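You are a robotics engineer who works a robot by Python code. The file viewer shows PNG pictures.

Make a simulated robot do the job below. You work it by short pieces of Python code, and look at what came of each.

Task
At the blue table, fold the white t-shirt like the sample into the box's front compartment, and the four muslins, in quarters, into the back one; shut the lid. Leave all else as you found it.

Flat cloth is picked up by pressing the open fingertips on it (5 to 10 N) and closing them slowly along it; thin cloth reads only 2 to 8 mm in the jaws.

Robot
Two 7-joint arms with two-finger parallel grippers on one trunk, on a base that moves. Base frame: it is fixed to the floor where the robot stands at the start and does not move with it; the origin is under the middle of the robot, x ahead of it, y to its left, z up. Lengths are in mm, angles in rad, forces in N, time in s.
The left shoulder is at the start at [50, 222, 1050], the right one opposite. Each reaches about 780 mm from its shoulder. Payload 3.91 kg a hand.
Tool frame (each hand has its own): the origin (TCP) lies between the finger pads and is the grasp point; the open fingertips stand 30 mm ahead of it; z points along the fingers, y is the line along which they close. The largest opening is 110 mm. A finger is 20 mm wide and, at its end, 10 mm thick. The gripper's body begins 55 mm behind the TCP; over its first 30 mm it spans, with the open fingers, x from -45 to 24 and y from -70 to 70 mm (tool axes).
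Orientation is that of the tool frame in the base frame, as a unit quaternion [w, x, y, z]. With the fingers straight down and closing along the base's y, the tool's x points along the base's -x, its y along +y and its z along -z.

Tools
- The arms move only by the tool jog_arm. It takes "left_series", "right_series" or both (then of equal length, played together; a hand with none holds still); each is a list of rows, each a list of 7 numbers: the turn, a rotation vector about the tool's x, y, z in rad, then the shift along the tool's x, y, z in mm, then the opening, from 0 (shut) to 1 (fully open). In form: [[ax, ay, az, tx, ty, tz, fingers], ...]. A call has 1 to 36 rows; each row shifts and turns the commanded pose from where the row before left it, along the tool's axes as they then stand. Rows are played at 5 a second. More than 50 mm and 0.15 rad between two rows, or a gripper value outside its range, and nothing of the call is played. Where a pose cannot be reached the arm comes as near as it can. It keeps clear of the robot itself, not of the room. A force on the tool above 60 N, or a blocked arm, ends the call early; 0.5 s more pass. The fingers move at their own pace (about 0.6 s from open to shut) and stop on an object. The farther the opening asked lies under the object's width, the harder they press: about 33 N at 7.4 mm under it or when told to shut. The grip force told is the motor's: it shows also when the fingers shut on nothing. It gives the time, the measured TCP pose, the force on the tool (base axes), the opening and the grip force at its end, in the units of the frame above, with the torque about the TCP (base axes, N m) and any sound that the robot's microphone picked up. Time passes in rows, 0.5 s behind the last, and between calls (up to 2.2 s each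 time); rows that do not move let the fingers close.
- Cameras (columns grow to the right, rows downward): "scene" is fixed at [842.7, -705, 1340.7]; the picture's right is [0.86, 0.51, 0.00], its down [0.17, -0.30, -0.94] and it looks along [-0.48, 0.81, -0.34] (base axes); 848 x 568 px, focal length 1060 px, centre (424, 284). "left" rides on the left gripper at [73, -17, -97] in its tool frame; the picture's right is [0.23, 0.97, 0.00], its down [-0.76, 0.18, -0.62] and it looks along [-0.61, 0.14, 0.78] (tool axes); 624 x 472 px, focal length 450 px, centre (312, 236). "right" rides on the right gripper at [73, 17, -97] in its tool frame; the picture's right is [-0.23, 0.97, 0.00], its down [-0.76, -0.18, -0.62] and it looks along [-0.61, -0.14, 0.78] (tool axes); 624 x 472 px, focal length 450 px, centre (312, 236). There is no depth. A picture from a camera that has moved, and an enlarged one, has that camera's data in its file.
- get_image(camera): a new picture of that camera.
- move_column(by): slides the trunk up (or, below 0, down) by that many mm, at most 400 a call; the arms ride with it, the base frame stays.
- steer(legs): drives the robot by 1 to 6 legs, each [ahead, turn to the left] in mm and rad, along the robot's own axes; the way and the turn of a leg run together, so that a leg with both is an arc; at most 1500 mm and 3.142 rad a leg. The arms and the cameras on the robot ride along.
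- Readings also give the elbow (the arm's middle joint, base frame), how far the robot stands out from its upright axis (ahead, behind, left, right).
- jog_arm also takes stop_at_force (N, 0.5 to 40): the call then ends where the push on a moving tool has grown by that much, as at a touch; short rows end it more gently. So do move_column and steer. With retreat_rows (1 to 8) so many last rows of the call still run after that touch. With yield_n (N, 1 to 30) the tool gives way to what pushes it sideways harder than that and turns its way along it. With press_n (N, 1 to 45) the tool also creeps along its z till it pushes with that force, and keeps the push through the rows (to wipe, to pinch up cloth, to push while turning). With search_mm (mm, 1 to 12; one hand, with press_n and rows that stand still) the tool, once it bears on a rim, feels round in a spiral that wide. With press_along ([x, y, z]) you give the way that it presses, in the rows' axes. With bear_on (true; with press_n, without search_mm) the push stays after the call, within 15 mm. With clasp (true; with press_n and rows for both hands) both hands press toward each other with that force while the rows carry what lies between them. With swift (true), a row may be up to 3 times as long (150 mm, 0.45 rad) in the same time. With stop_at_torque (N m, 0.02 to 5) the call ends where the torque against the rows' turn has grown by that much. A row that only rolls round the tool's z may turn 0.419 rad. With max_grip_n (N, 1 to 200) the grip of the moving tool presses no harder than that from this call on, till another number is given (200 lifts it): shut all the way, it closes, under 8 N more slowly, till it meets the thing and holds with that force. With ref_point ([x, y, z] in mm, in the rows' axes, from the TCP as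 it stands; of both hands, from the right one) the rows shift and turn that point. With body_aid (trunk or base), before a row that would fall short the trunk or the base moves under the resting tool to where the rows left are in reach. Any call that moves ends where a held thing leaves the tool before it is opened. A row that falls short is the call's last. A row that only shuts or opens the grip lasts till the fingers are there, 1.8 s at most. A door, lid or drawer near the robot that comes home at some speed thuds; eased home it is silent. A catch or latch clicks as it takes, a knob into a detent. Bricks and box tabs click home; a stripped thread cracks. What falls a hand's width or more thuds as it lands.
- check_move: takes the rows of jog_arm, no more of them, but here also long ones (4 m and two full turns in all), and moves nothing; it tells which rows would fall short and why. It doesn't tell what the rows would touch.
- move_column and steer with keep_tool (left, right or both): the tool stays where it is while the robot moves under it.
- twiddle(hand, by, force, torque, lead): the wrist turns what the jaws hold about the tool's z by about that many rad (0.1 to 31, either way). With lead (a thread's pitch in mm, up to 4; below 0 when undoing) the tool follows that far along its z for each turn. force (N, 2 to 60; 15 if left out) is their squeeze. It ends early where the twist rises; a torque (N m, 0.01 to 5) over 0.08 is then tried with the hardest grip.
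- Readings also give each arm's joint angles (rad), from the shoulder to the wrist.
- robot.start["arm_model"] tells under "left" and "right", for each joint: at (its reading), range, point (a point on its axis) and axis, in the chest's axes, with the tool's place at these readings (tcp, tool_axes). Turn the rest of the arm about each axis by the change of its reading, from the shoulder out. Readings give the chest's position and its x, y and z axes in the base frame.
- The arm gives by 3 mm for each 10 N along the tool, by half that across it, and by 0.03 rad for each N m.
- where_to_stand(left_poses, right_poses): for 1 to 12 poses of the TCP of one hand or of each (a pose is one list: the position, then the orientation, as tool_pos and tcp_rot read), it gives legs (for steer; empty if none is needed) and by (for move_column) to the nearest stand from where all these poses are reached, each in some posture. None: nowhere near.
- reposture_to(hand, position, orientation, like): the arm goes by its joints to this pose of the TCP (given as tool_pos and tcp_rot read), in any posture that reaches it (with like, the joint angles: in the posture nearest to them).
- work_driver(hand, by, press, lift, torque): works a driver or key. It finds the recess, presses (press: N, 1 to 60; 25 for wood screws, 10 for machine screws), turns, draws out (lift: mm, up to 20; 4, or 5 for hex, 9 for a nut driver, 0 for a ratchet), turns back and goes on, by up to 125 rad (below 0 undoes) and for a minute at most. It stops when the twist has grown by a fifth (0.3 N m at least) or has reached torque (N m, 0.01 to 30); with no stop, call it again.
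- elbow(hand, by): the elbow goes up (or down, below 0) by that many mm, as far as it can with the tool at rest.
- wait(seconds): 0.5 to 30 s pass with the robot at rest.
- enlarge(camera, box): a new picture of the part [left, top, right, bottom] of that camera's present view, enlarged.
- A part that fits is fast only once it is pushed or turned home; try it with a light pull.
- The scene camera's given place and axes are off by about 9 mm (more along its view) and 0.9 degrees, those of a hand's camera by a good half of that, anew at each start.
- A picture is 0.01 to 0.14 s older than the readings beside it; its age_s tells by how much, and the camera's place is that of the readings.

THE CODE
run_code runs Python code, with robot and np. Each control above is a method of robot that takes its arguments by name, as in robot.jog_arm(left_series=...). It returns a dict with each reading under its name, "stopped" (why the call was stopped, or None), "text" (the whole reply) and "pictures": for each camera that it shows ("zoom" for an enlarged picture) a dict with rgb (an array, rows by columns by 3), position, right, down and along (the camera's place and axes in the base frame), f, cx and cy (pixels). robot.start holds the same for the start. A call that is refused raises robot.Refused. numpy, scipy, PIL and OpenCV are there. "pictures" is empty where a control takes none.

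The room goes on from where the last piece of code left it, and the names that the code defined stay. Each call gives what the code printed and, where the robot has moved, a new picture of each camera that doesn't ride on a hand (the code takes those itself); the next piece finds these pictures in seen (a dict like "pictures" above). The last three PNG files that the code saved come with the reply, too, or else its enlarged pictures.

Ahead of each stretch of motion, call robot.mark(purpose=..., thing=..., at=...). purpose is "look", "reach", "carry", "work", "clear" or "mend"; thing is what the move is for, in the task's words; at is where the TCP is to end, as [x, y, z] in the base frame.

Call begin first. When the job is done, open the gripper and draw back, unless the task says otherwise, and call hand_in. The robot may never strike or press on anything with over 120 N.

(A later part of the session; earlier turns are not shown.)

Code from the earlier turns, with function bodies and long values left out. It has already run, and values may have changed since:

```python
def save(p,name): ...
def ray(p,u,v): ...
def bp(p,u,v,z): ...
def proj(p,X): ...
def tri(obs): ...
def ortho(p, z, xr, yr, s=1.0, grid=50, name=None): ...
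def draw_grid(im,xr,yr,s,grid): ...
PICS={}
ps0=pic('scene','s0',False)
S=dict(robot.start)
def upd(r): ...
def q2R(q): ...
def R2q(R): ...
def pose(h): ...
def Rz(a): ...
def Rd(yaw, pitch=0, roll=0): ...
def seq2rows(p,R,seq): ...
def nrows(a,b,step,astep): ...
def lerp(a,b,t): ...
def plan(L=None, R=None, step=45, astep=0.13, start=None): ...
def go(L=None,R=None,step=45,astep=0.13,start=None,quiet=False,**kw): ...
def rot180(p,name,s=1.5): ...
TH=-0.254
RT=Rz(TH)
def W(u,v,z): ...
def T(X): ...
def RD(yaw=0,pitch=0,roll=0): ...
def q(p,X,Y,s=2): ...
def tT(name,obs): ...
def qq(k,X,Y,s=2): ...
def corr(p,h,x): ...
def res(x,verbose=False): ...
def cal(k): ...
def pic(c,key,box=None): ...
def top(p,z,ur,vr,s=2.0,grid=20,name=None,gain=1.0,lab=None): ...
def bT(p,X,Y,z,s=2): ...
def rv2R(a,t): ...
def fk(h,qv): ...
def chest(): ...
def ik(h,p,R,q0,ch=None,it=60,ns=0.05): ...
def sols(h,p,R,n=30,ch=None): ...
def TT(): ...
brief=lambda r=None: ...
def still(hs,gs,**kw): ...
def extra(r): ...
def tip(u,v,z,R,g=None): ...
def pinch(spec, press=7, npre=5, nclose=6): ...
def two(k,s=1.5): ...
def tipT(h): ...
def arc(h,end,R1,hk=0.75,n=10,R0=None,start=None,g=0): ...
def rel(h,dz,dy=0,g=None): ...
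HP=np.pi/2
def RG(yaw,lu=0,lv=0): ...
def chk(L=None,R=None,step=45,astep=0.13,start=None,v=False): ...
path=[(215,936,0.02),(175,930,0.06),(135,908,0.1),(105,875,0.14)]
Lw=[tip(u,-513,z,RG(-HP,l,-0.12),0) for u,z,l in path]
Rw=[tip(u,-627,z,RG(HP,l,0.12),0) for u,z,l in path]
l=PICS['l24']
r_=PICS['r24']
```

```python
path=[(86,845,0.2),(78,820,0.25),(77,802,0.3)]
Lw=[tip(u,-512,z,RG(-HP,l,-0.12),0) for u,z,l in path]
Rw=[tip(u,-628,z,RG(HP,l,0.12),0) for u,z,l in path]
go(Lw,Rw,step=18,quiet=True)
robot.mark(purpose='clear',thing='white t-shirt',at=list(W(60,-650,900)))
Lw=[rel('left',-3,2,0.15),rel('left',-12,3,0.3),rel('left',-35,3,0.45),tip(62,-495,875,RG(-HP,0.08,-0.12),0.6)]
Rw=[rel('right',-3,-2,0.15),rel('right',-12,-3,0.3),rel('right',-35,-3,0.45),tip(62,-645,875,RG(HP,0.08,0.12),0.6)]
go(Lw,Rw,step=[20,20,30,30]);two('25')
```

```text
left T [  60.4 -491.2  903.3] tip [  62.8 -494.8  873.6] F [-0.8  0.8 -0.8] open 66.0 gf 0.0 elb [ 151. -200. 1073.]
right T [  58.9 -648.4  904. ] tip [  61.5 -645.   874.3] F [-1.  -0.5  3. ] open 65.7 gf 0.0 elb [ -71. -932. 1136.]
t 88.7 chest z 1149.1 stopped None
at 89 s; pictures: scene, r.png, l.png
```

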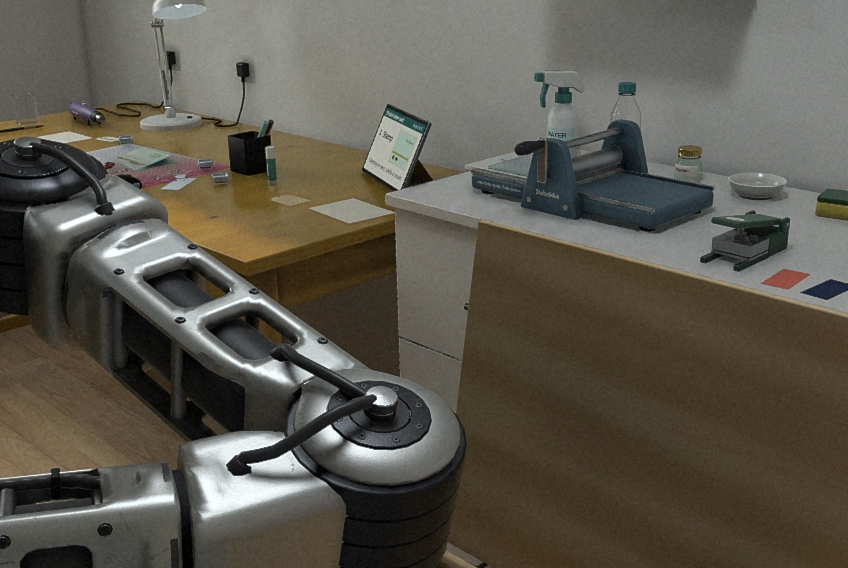

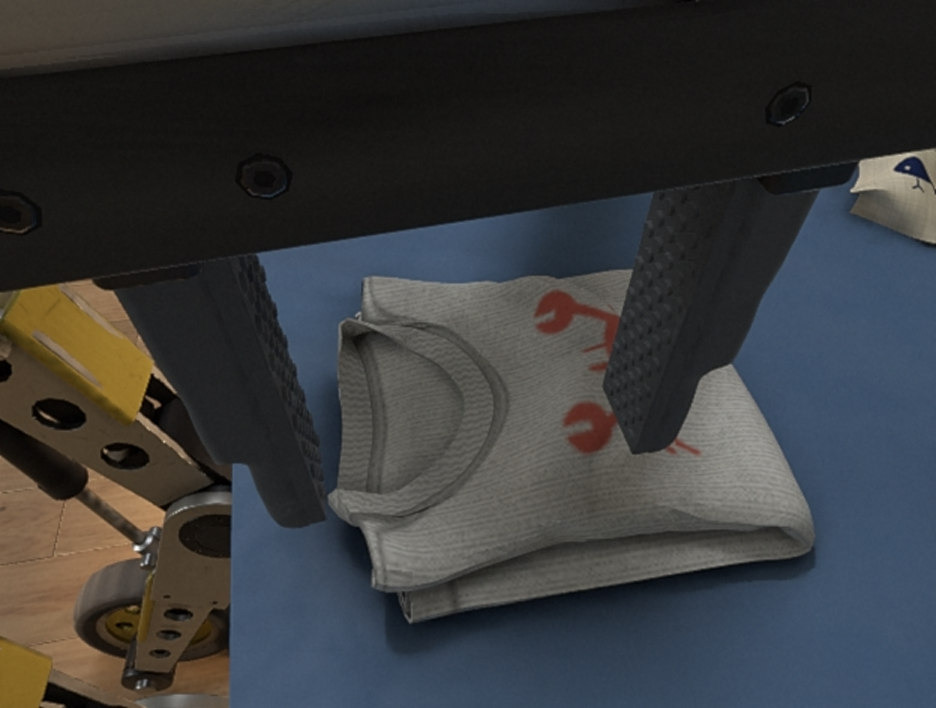

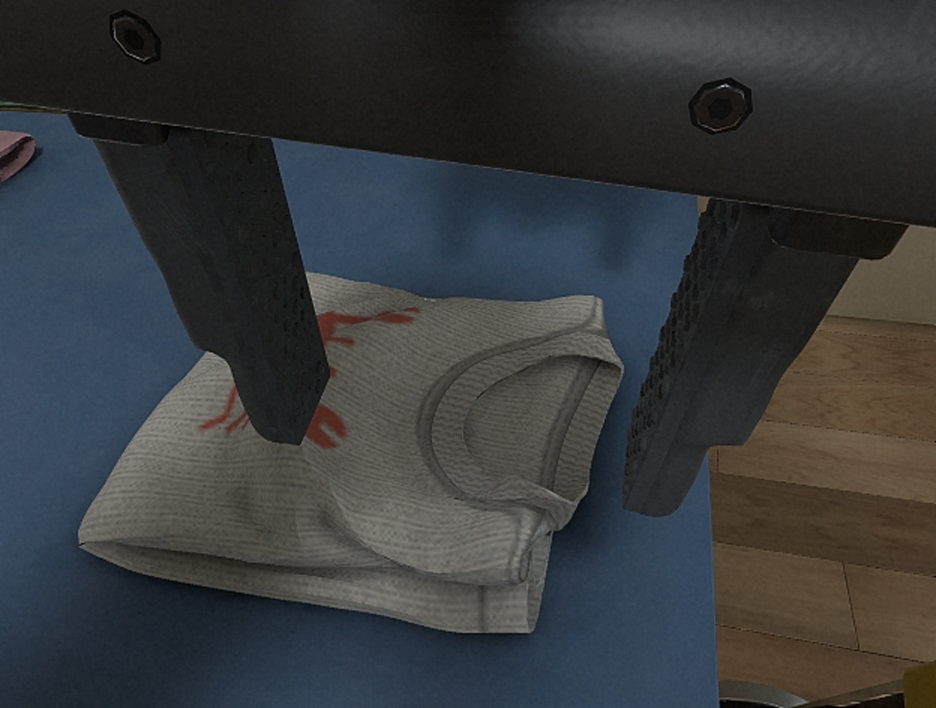

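```python
RL=RG(-HP,0.07,-0.1);RR=RG(HP,0.07,0.1)
Lw=[tip(52,-510,830,RL,58/110),tip(52,-510,797,RL,58/110)]
Rw=[tip(52,-627,830,RR,58/110),tip(52,-627,797,RR,58/110)]
robot.mark(purpose='reach',thing='white t-shirt',at=list(Rw[-1][0]))
go(Lw,Rw,step=[30,20],quiet=True)
pinch({'left':(58,1),'right':(58,-1)},npre=7,press=9,nclose=7);two('26')
```

```text
left T [  76.2 -509.2  817.1] tip [  78.2 -512.3  787.3] F [-3.2  1.9  8.1] open 5.2 gf 33.2 elb [ 139. -212. 1033.]
right T [  77.3 -627.7  816.4] tip [  79.4 -624.7  786.6] F [-1.   1.3  8.3] open 4.5 gf 33.1 elb [ -34. -905. 1091.]
t 93.8 chest z 1149.1 stopped None
at 94 s; pictures: scene, r.png, l.png
```

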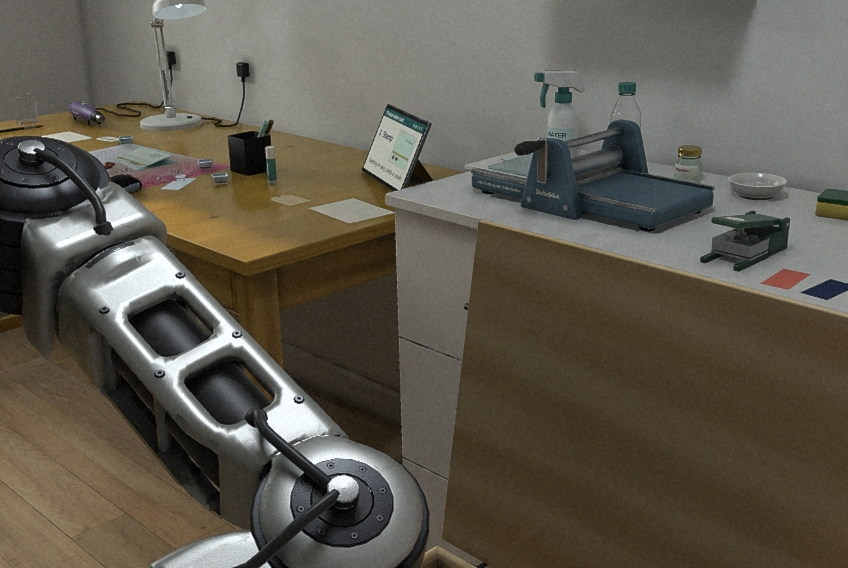

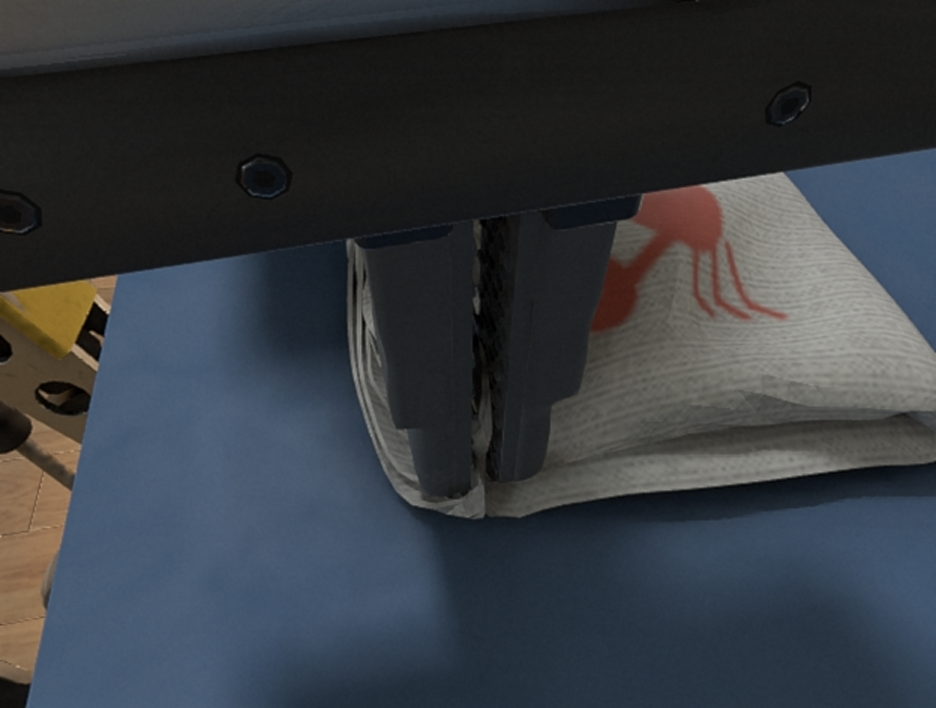

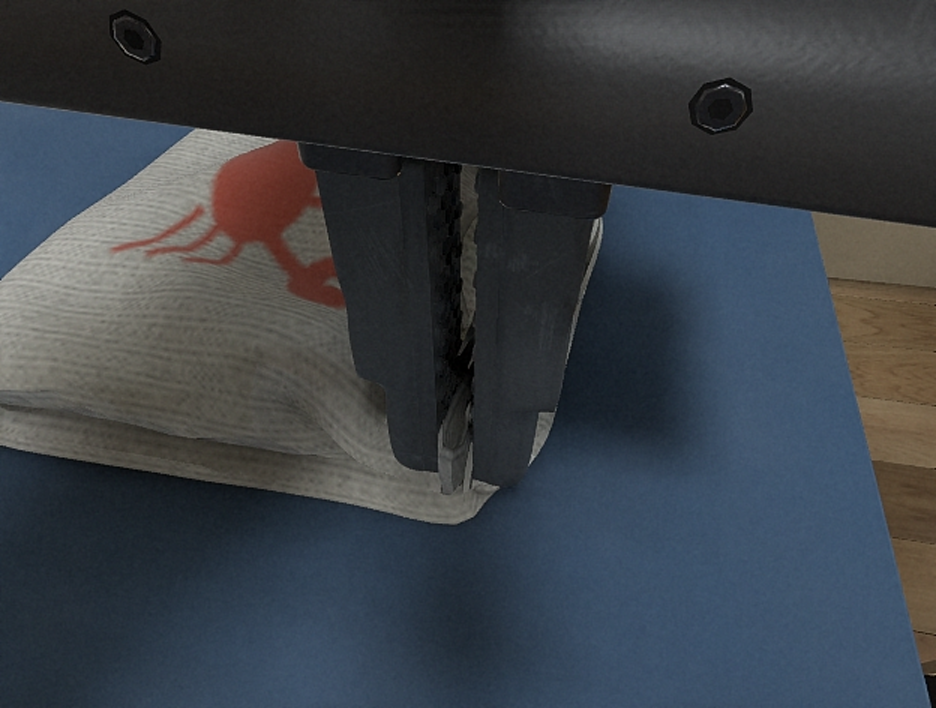

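```python
robot.mark(purpose='carry',thing='white t-shirt',at=list(W(128,-175,850)))
go([tip(84,-512,817,RL,0)],[tip(85,-625,817,RR,0)],step=15);two('27')
```

```text
!! left off by [ 1.62  0.06 -3.18]
left T [  83.5 -508.5  843.6] tip [  85.5 -511.5  813.8] F [0.1 0.8 0. ] open 5.1 gf 33.2 elb [ 144. -211. 1046.]
right T [  83.9 -628.9  844.7] tip [  85.9 -625.9  814.9] F [1.2 0.6 1.9] open 4.5 gf 33.1 elb [ -34. -908. 1104.]
t 94.9 chest z 1149.0 stopped None
at 95 s; pictures: scene, r.png, l.png
```

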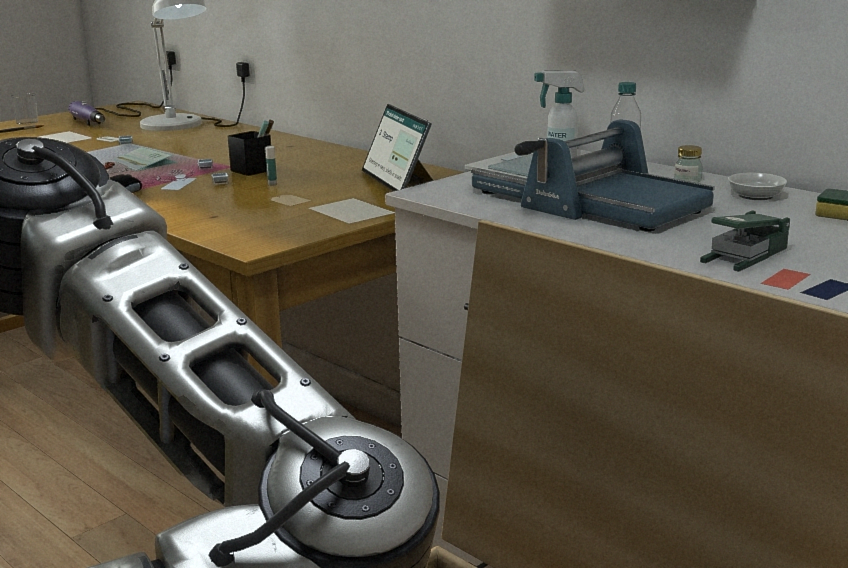

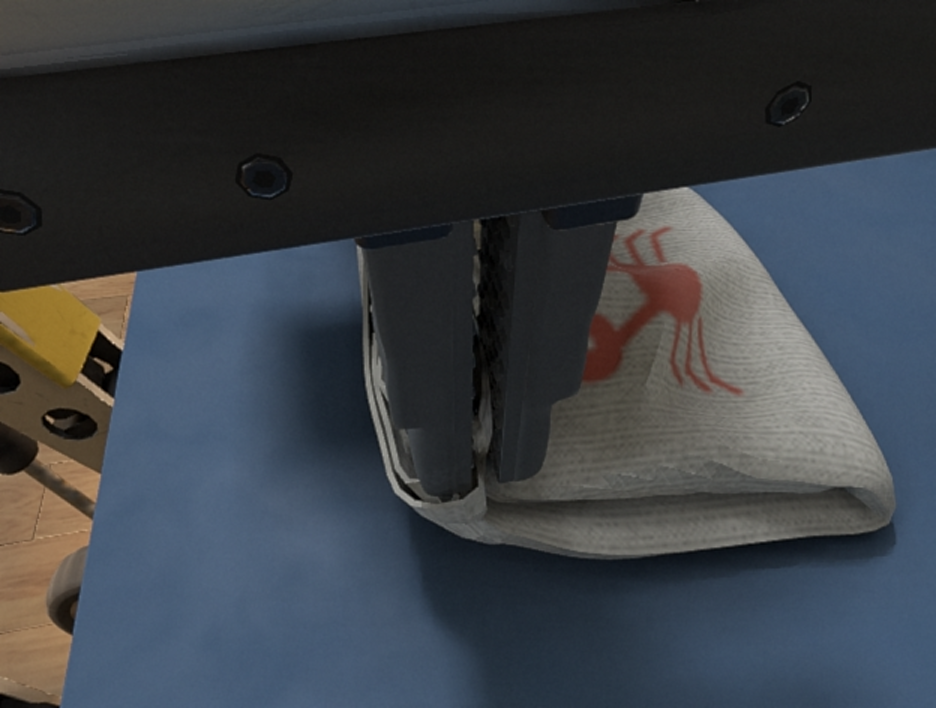

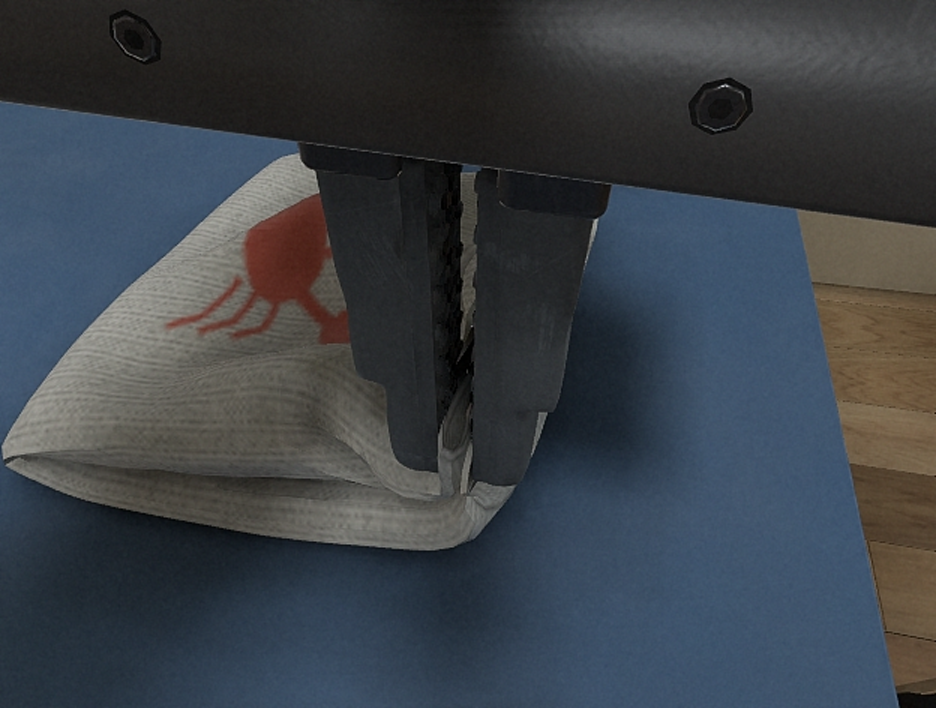

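```python
def inrobot(hd):
    p=dict(ps0);R=Rz(-hd)
    for k in('position','right','down','along'): p[k]=R@np.array(ps0[k])
    return p
print('hip motor face',tri([(inrobot(-1.081),268,420),(inrobot(-1.576),262,451)]))
print('thigh top of yellow cover',tri([(inrobot(-0.638),222,492),(inrobot(-1.081),211,518),(inrobot(-1.576),170,545)]))
print('plate left',tri([(inrobot(-0.638),227,345),(inrobot(-1.081),251,345)]))
# wheel and knee from the hand camera
print('wheel',T(tri([q(PICS['r22'],95,605,1.5),q(PICS['r25'],150,622,1.5)])[0]),[bT(PICS['r25'],150,622,z,1.5) for z in(80,100)])
print('knee',[bT(PICS['r25'],215,535,z,1.5) for z in(300,400,500)])
print(T([*S['robot x, y, heading'][:2],0]),S['robot x, y, heading'][2]-TH,S['stands out'])
```

```text
hip motor face (array([-72.55, 184.2 , 775.84]), [array([-1.2, -4.9]), array([0. , 5.6])])
thigh top of yellow cover (array([ 25.82, 135.93, 699.64]), [array([-1.2, -3.4]), array([-0.6, -0.3]), array([-0.3,  4.6])])
plate left (array([-63.67, 171.61, 852.59]), [array([ -1.8, -11.5]), array([-0.2, 12.4])])
wheel [-231.97 -269.38  122.33] [array([-241.12, -249.61,   80.  ]), array([-235.2 , -260.21,  100.  ])]
knee [array([-114.57, -276.25,  300.  ]), array([ -93.78, -342.27,  400.  ]), array([ -73.  , -408.29,  500.  ])]
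[-218.31 -433.77    0.  ] -0.14200000000000002 [390.0, 290.0, 330.0, 500.0]
at 95 s; pictures: none, as the robot has not moved
```

```python
path=[(110,870,0.04),(150,950,0),(170,1055,0)]
Lw=[tip(u,-511,z,RG(-HP,l,-0.1),0) for u,z,l in path]
Rw=[tip(u,-626,z,RG(HP,l,0.1),0) for u,z,l in path]
if chk(Lw,Rw,step=25,v=True):
    go(Lw,Rw,step=25);two('28')
```

```text
chk 12 every row is in reach
left T [ 169.7 -510.  1084.7] tip [ 169.9 -512.9 1054.8] F [-0.9 -0.3 -1. ] open 5.1 gf 33.4 elb [ 159. -216. 1191.]
right T [ 169.7 -628.8 1085. ] tip [ 169.7 -625.8 1055.2] F [1.2 0.6 1.3] open 4.5 gf 32.5 elb [   2. -875. 1212.]
t 97.8 chest z 1149.9 stopped None
at 99 s; pictures: scene, r.png, l.png
```

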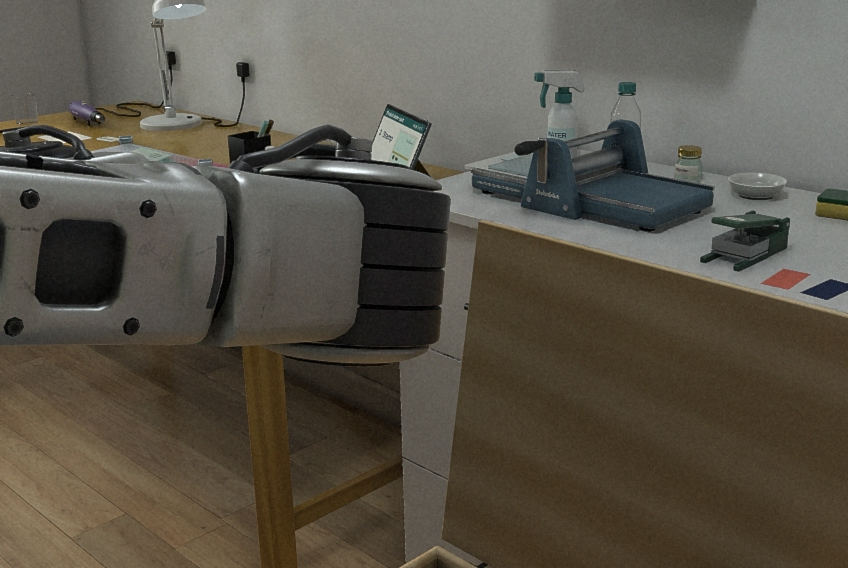

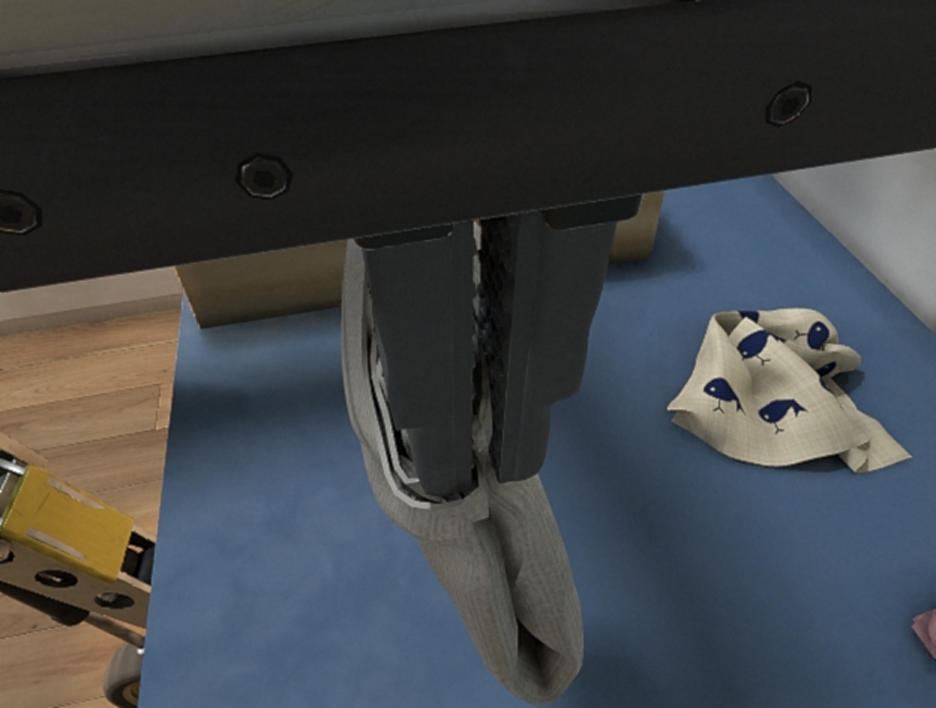

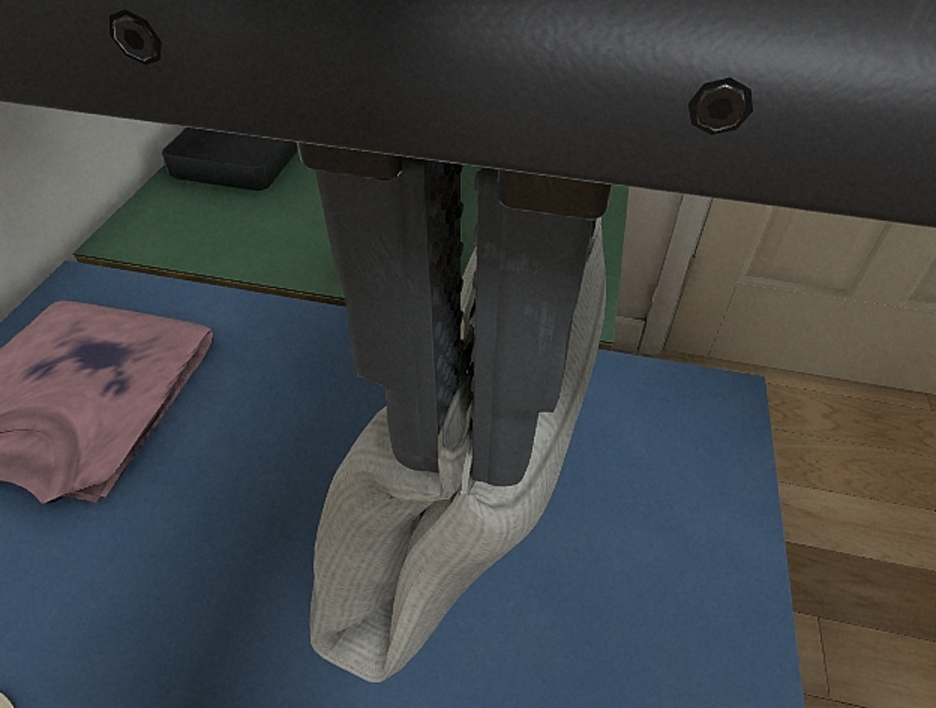

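```python
r=upd(robot.steer(legs=[[0,1.0]]));extra(r);TT()
def pair(u,v,z,yaw,lean,half=57,spread=0.1,g=0):
    # two hands facing each other; yaw = direction of the closing axis; lean along that axis
    c,s=np.cos(yaw),np.sin(yaw);out=[]
    for sg in(1,-1):
        R=RT@Rz(yaw)@RT.T@RG(-sg*HP,lean,-sg*spread)
        out.append(tip(u-s*sg*half,v+c*sg*half,z,R,g))
    return out
P=[pair(128,-120,1050,HP,0.15),pair(128,-85,975,HP,0.3),pair(128,-85,935,HP,0.3),pair(128,-135,880,HP,0.2),pair(128,-175,822,HP,0.0)]
chk([p[0] for p in P],[p[1] for p in P],step=25,v=True);two('29')
```

```text
left T [  57.6 -154.  1084.3] tip [  60.1 -155.4 1054.4] F [-1.1 -0.9 -1.1] open 4.9 gf 32.4 elb [-194.    0. 1191.]
right T [ 156.8 -219.3 1084.3] tip [ 154.3 -217.6 1054.5] F [ 0.2 -0.6  1.1] open 4.4 gf 32.9 elb [ 270. -495. 1212.]
t 101.7 chest z 1150.0 stopped None
chk 17 every row is in reach
at 103 s; pictures: scene, r.png, l.png
```

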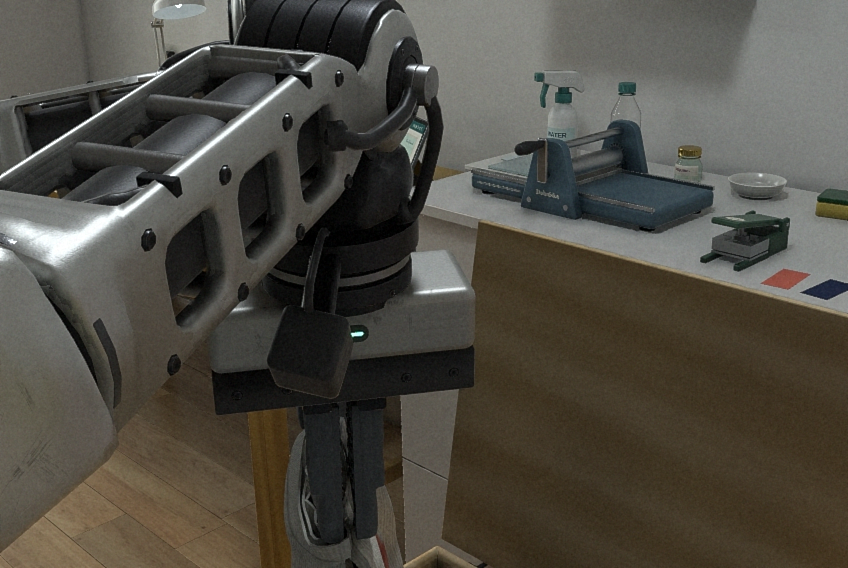

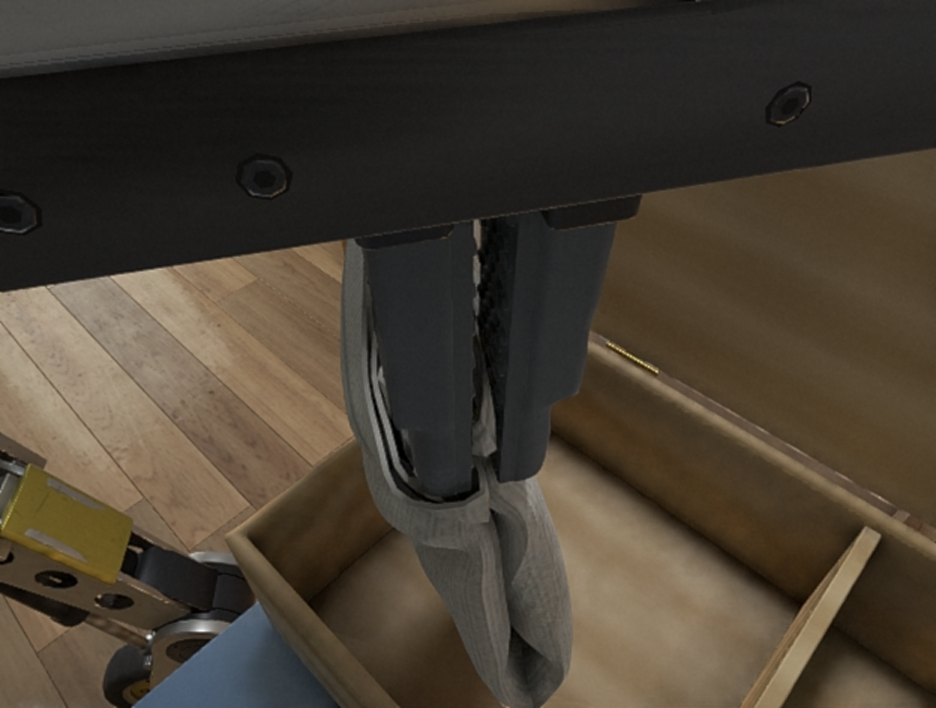

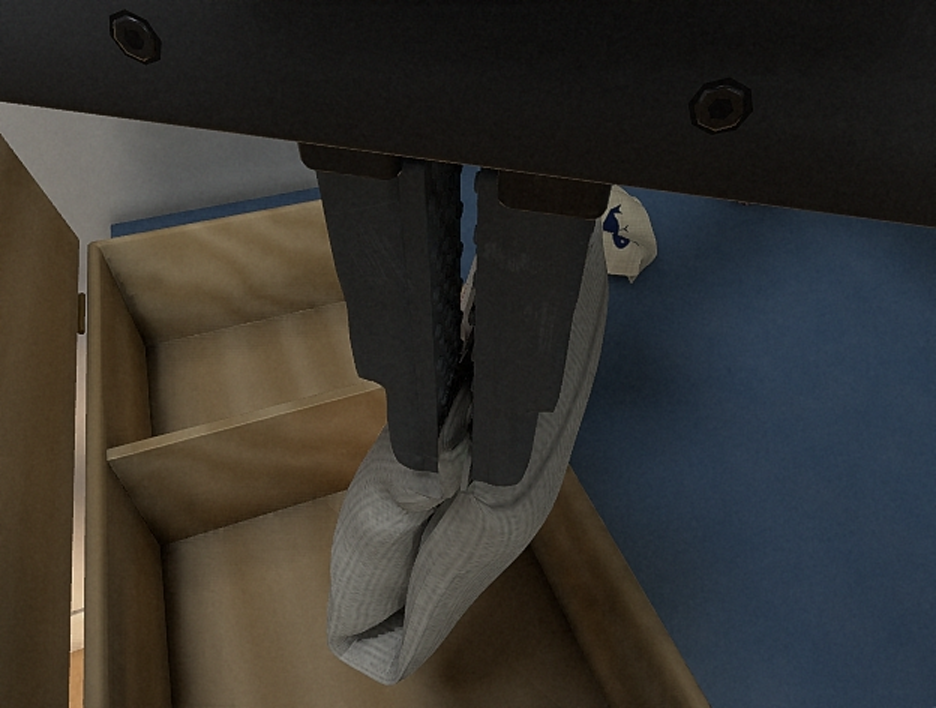

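```python
l=PICS['l29'];r_=PICS['r29']
tT('floor div-left',[q(l,163,544,1.5),q(PICS['l5'],181,640),q(PICS['l12'],132,343,1.5)])
tT('floor back far-left',[q(l,147,347,1.5),q(PICS['l7'],251,625),q(PICS['l12'],233,199,1.5)])
tT('div top left',[q(l,108,458,1.5),q(r_,866,529,1.5),q(PICS['l12'],85,256,1.5)])
tT('near right top',[q(r_,226,538,1.5),q(PICS['l12'],238,682,1.5)])
tT('far left top',[q(l,88,243,1.5),q(PICS['l7'],197,538)])
tT('lid far hinge corner',[q(l,80,240,1.5),(PICS['l1'],421,305)])
tT('lid near top',[(ps0,479,221),(PICS['l1'],572,124)])
print('floor near right',bT(r_,308,600,790,1.5),'floor near-left',bT(r_,552,437,790,1.5),'div floor right',bT(PICS['l12'],341,378,790,1.5))
print('packet bottom',[bT(l,385,683,z,1.5) for z in (920,930,940)],[bT(r_,535,705,z,1.5) for z in (920,930,940)])
```

```text
floor div-left [232. -28. 790.] [(-0.3, -1.8), (0.3, -0.2), (-0.7, 1.5)]
floor back far-left [417. -28. 788.] [(0.4, -0.3), (-0.1, -0.4), (-0.3, 0.5)]
div top left [236. -27. 877.] [(-1.6, -0.9), (-1.8, 1.5), (-0.6, -0.1)]
near right top [   6. -247.  874.] [(-0.7, 1.2), (-1.5, -0.0)]
far left top [425. -20. 886.] [(-0.1, -0.0), (0.0, 0.0)]
lid far hinge corner [404. -20. 901.] [(1.0, -0.8), (-0.7, 0.5)]
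lid near top [  16.   35. 1125.] [(-4.7, 3.7), (6.4, 4.3)]
floor near right [  19.97 -226.48  790.  ] floor near-left [ 50.51 -33.52 790.  ] div floor right [ 232.4  -201.08  790.  ]
packet bottom [array([  64.58, -128.16,  920.  ]), array([  61.18, -127.86,  930.  ]), array([  57.77, -127.57,  940.  ])] [array([ 175.63, -213.98,  920.  ]), array([ 177.2 , -216.68,  930.  ]), array([ 178.78, -219.38,  940.  ])]
at 103 s; pictures: none, as the robot has not moved
```

```python
P=[pair(115,-160,1052,1.2,0.08),pair(126,-115,1040,HP,0.15),pair(126,-84,975,HP,0.28),pair(126,-84,925,HP,0.3),pair(126,-108,895,HP,0.27),pair(126,-145,855,HP,0.15),pair(126,-170,813,HP,0.0)]
Lw=[p[0] for p in P];Rw=[p[1] for p in P]
if chk(Lw,Rw,step=22,v=True):
    robot.mark(purpose='carry',thing='white t-shirt',at=list(Rw[-1][0]))
    go(Lw,Rw,step=[30,30,25,20,18,18,18]);two('30')
```

```text
chk 21 every row is in reach
left T [  65.6 -169.2  843.3] tip [  68.7 -169.2  813.5] F [-0.6  0.4  1.6] open 4.9 gf 33.3 elb [-192.  -10. 1072.]
right T [ 186.5 -169.8  843.3] tip [ 183.5 -169.9  813.5] F [ 0.9  1.2 -0.6] open 4.4 gf 32.9 elb [ 259. -445. 1097.]
t 107.2 chest z 1150.2 stopped None
at 109 s; pictures: scene, r.png, l.png
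```

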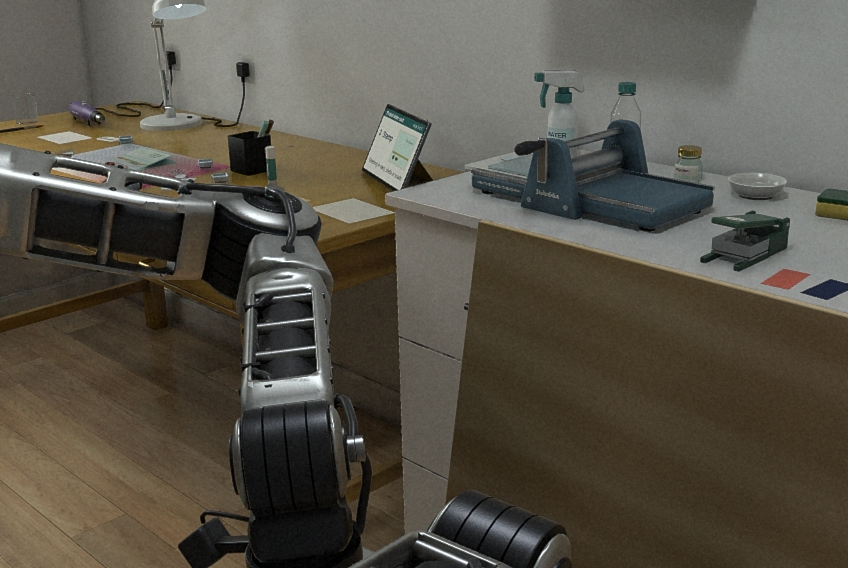

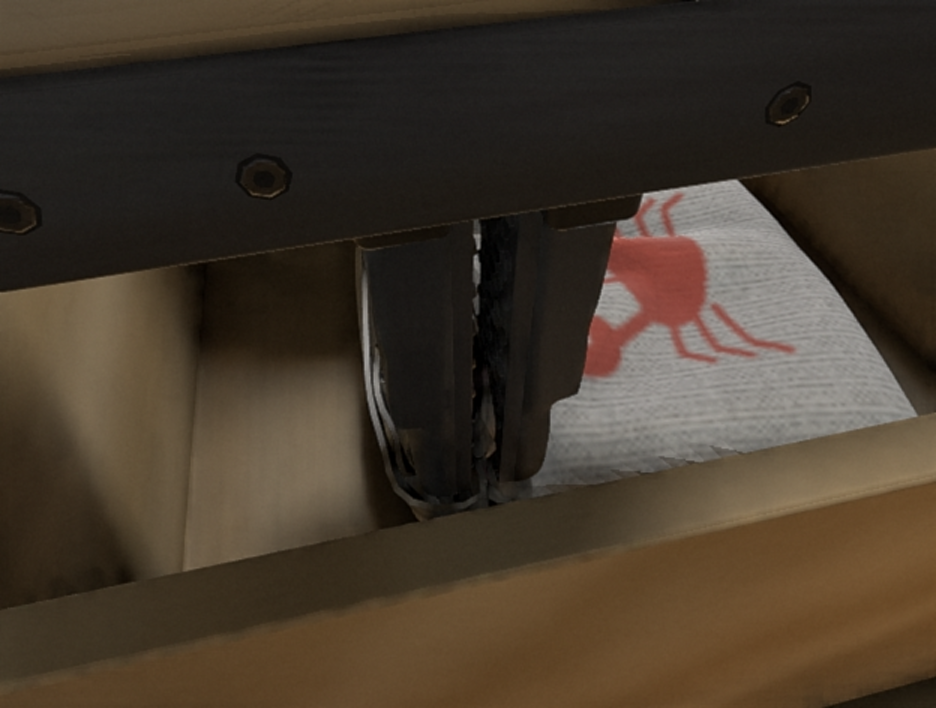

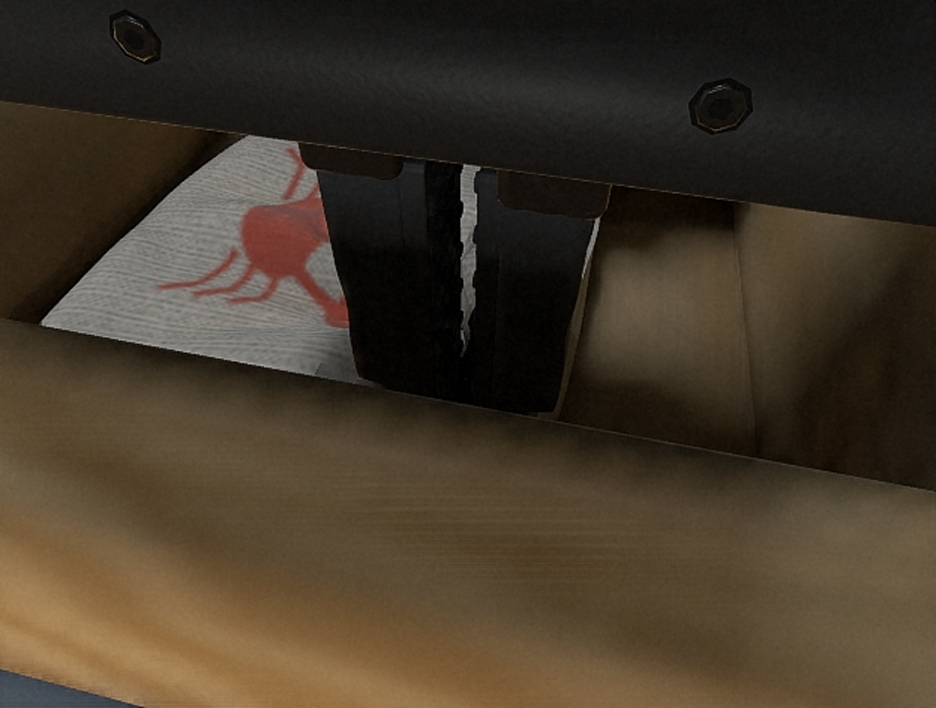

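```python
robot.mark(purpose='clear',thing='white t-shirt',at=list(W(190,-180,1030)))
P=[pair(126,-175,814,HP,0,g=0.14),pair(126,-182,817,HP,0,g=0.27),pair(126,-188,825,HP,0,g=0.38),pair(126,-190,865,HP,0,g=0.5),pair(126,-170,1000,HP-0.3,0,half=75,spread=0.0,g=1.0)]
go([p[0] for p in P],[p[1] for p in P],step=[20,20,20,25,40]);two('31')
```

```text
left T [  55.2 -147.9 1030.1] tip [  55.3 -147.9 1000.1] F [ 0.1 -0.3 -0.8] open 109.9 gf 0.0 elb [-189.   -0. 1168.]
right T [ 196.9 -192.7 1029.6] tip [ 197.  -192.7  999.6] F [-0.4 -0.6  1.1] open 110.0 gf 0.0 elb [ 269. -471. 1191.]
t 111.5 chest z 1150.3 stopped None
at 112 s; pictures: scene, r.png, l.png
```

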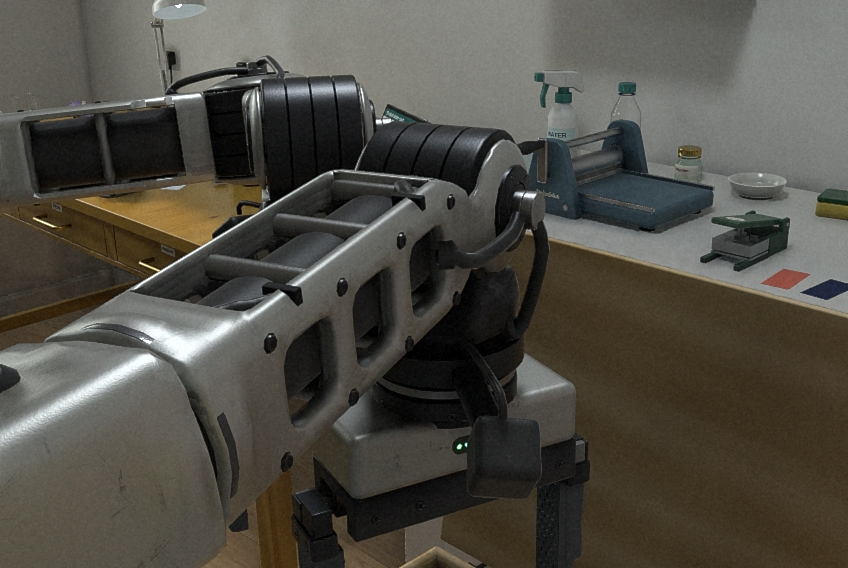

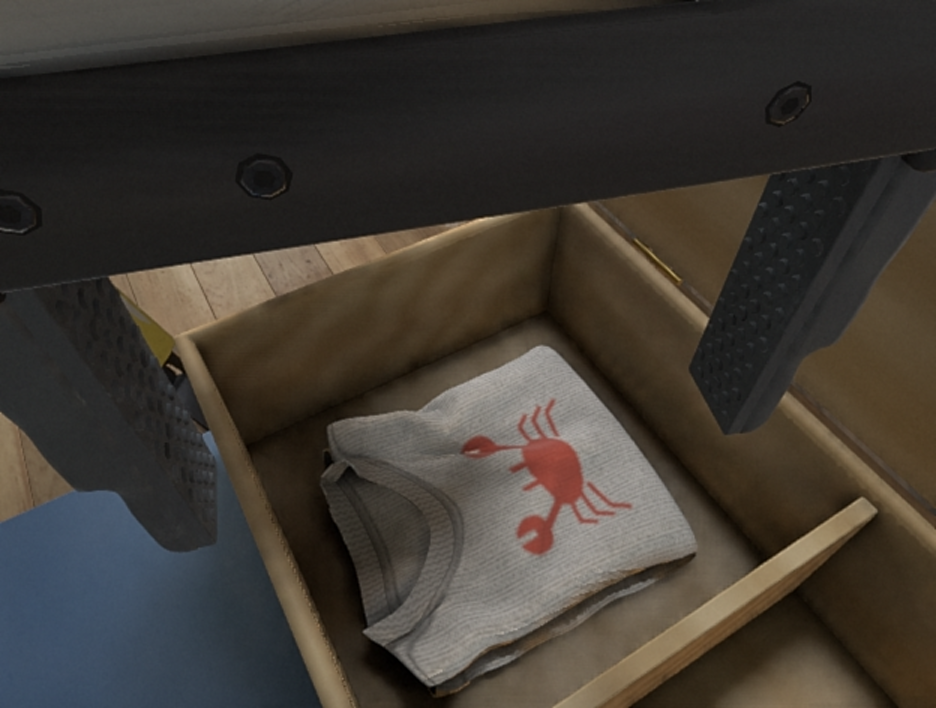

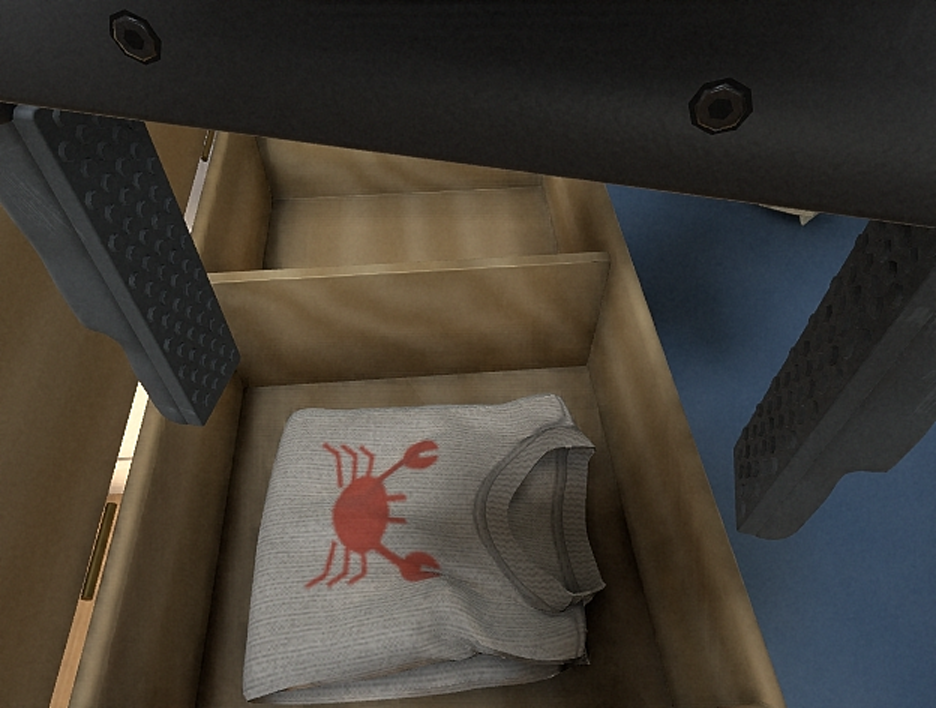

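```python
top(PICS['l31'],808,(0,260),(-270,0),3,name='o2.png',gain=1.2)
robot.mark(purpose='reach',thing='yellow muslin',at=list(W(490,-505,1230)))
r=upd(robot.move_column(by=85));extra(r)
hd=S['robot x, y, heading'][2]-TH
r=upd(robot.steer(legs=[[0,-hd],[78,0]]));extra(r);TT()
def base(): 
    b=S['robot x, y, heading'];print('base',T([b[0],b[1],0])[:2].round(0),round(b[2]-TH,3),'chest',T(S['chest position']).round(0),S['trunk travel left (down, up)'])
base();two('32')
top(PICS['l31'],808,(0,260),(-270,0),3,name='o2.png',gain=1.2)
```

```text
> stops so far: 1
  > stopped: the arm was blocked (the scanner: something stands in the trunk's way); the commanded pose is now the measured one
  > stops so far: 1
left T [ 255.  -447.7 1104.6] tip [ 254.8 -447.6 1074.6] F [-0.8 -0.1  0. ] open 109.9 gf 0.1 elb [ 203. -168. 1247.]
right T [ 315.9 -582.8 1104.6] tip [ 315.9 -582.9 1074.6] F [-0.1 -0.1  1.6] open 110.0 gf 0.0 elb [ 155. -821. 1265.]
t 117.7 chest z 1222.5 stopped None
base [-141. -433.] 0.0 chest [-140. -435. 1222.] [-464.0, 18.0]
at 118 s; pictures: scene, r.png, l.png, o2.png
```

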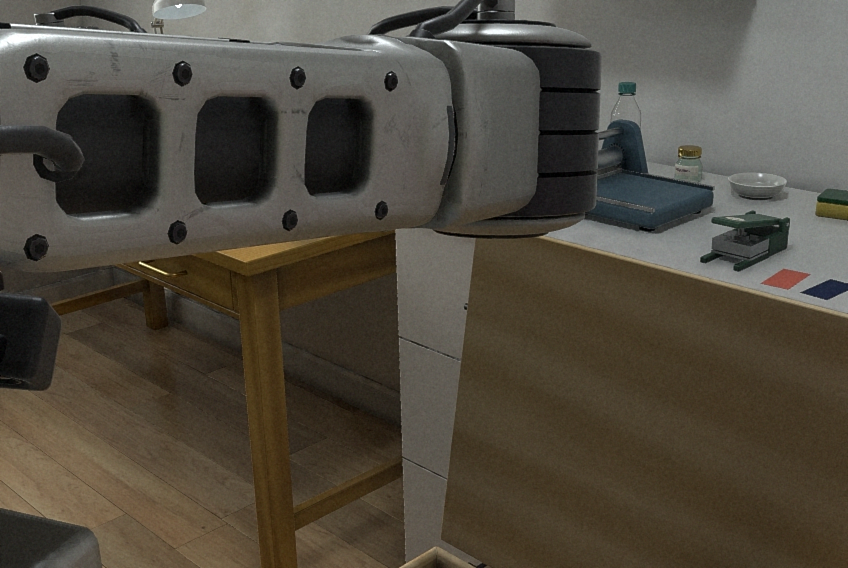

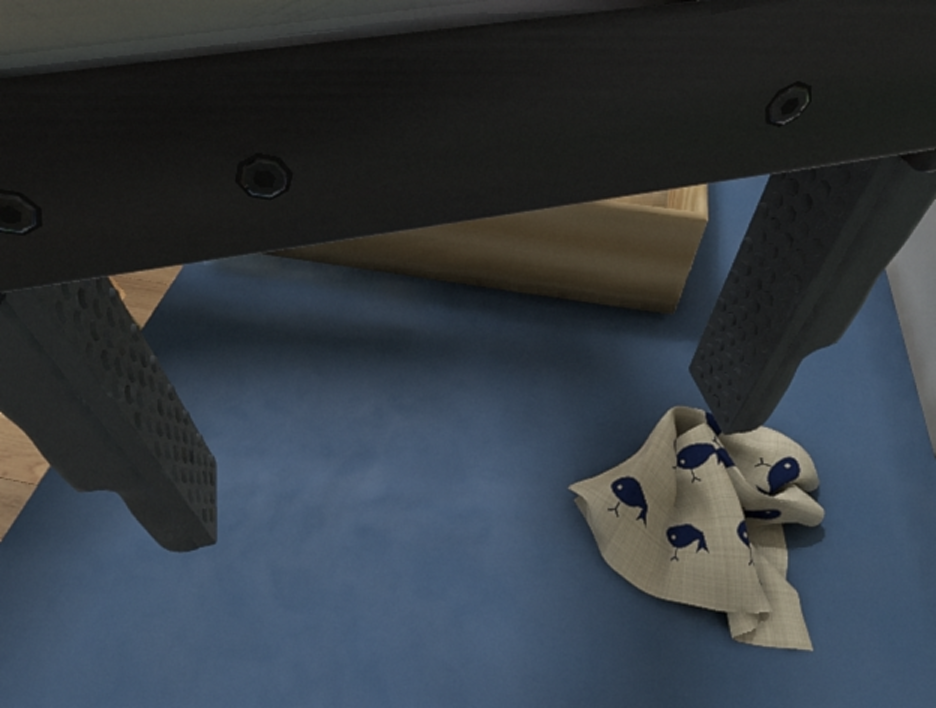

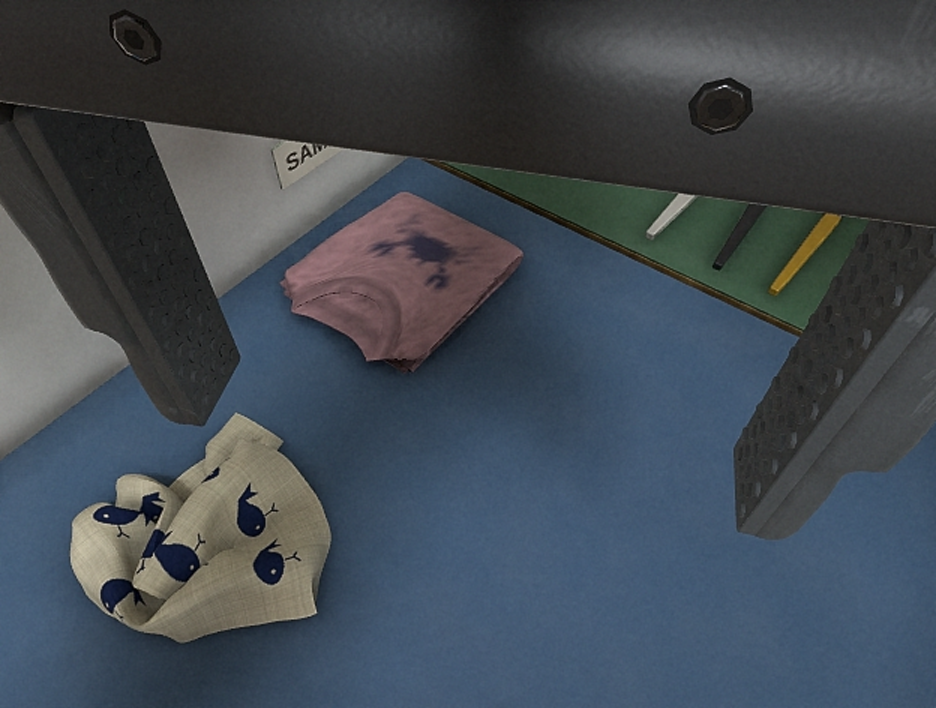

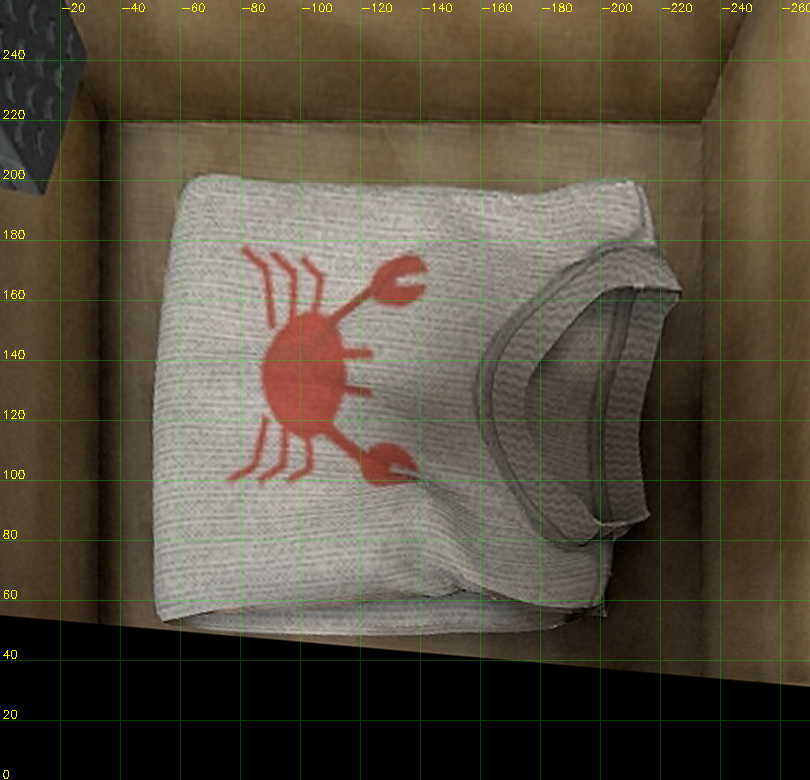

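```python
TI=0.785
Lw=[tip(300,-370,1220,RG(-1.4,0.4),0.9),tip(405,-315,1305,RG(-HP,TI),0.8)]
Rw=[tip(310,-550,1220,RG(1.7,0.4),0.9),tip(405,-505,1305,RG(HP,TI),0.8)]
if chk(Lw+[tip(510,-315,1205,RG(-HP,TI))],Rw+[tip(510,-505,1205,RG(HP,TI))],v=True):
    go(Lw,Rw);two('33',2)
```

```text
chk 12 every row is in reach
  > stops so far: 1
left T [ 382.9 -315.  1326.8] tip [ 404.1 -315.  1305.6] F [-2.1  0.3 -3. ] open 87.9 gf 0.1 elb [ 142.  -73. 1345.]
right T [ 383.6 -505.4 1327.3] tip [ 404.9 -505.4 1306.1] F [0.8 2.  0.4] open 88.0 gf 0.1 elb [ 150. -760. 1368.]
t 119.8 chest z 1222.8 stopped None
at 120 s; pictures: scene, r.png, l.png
```

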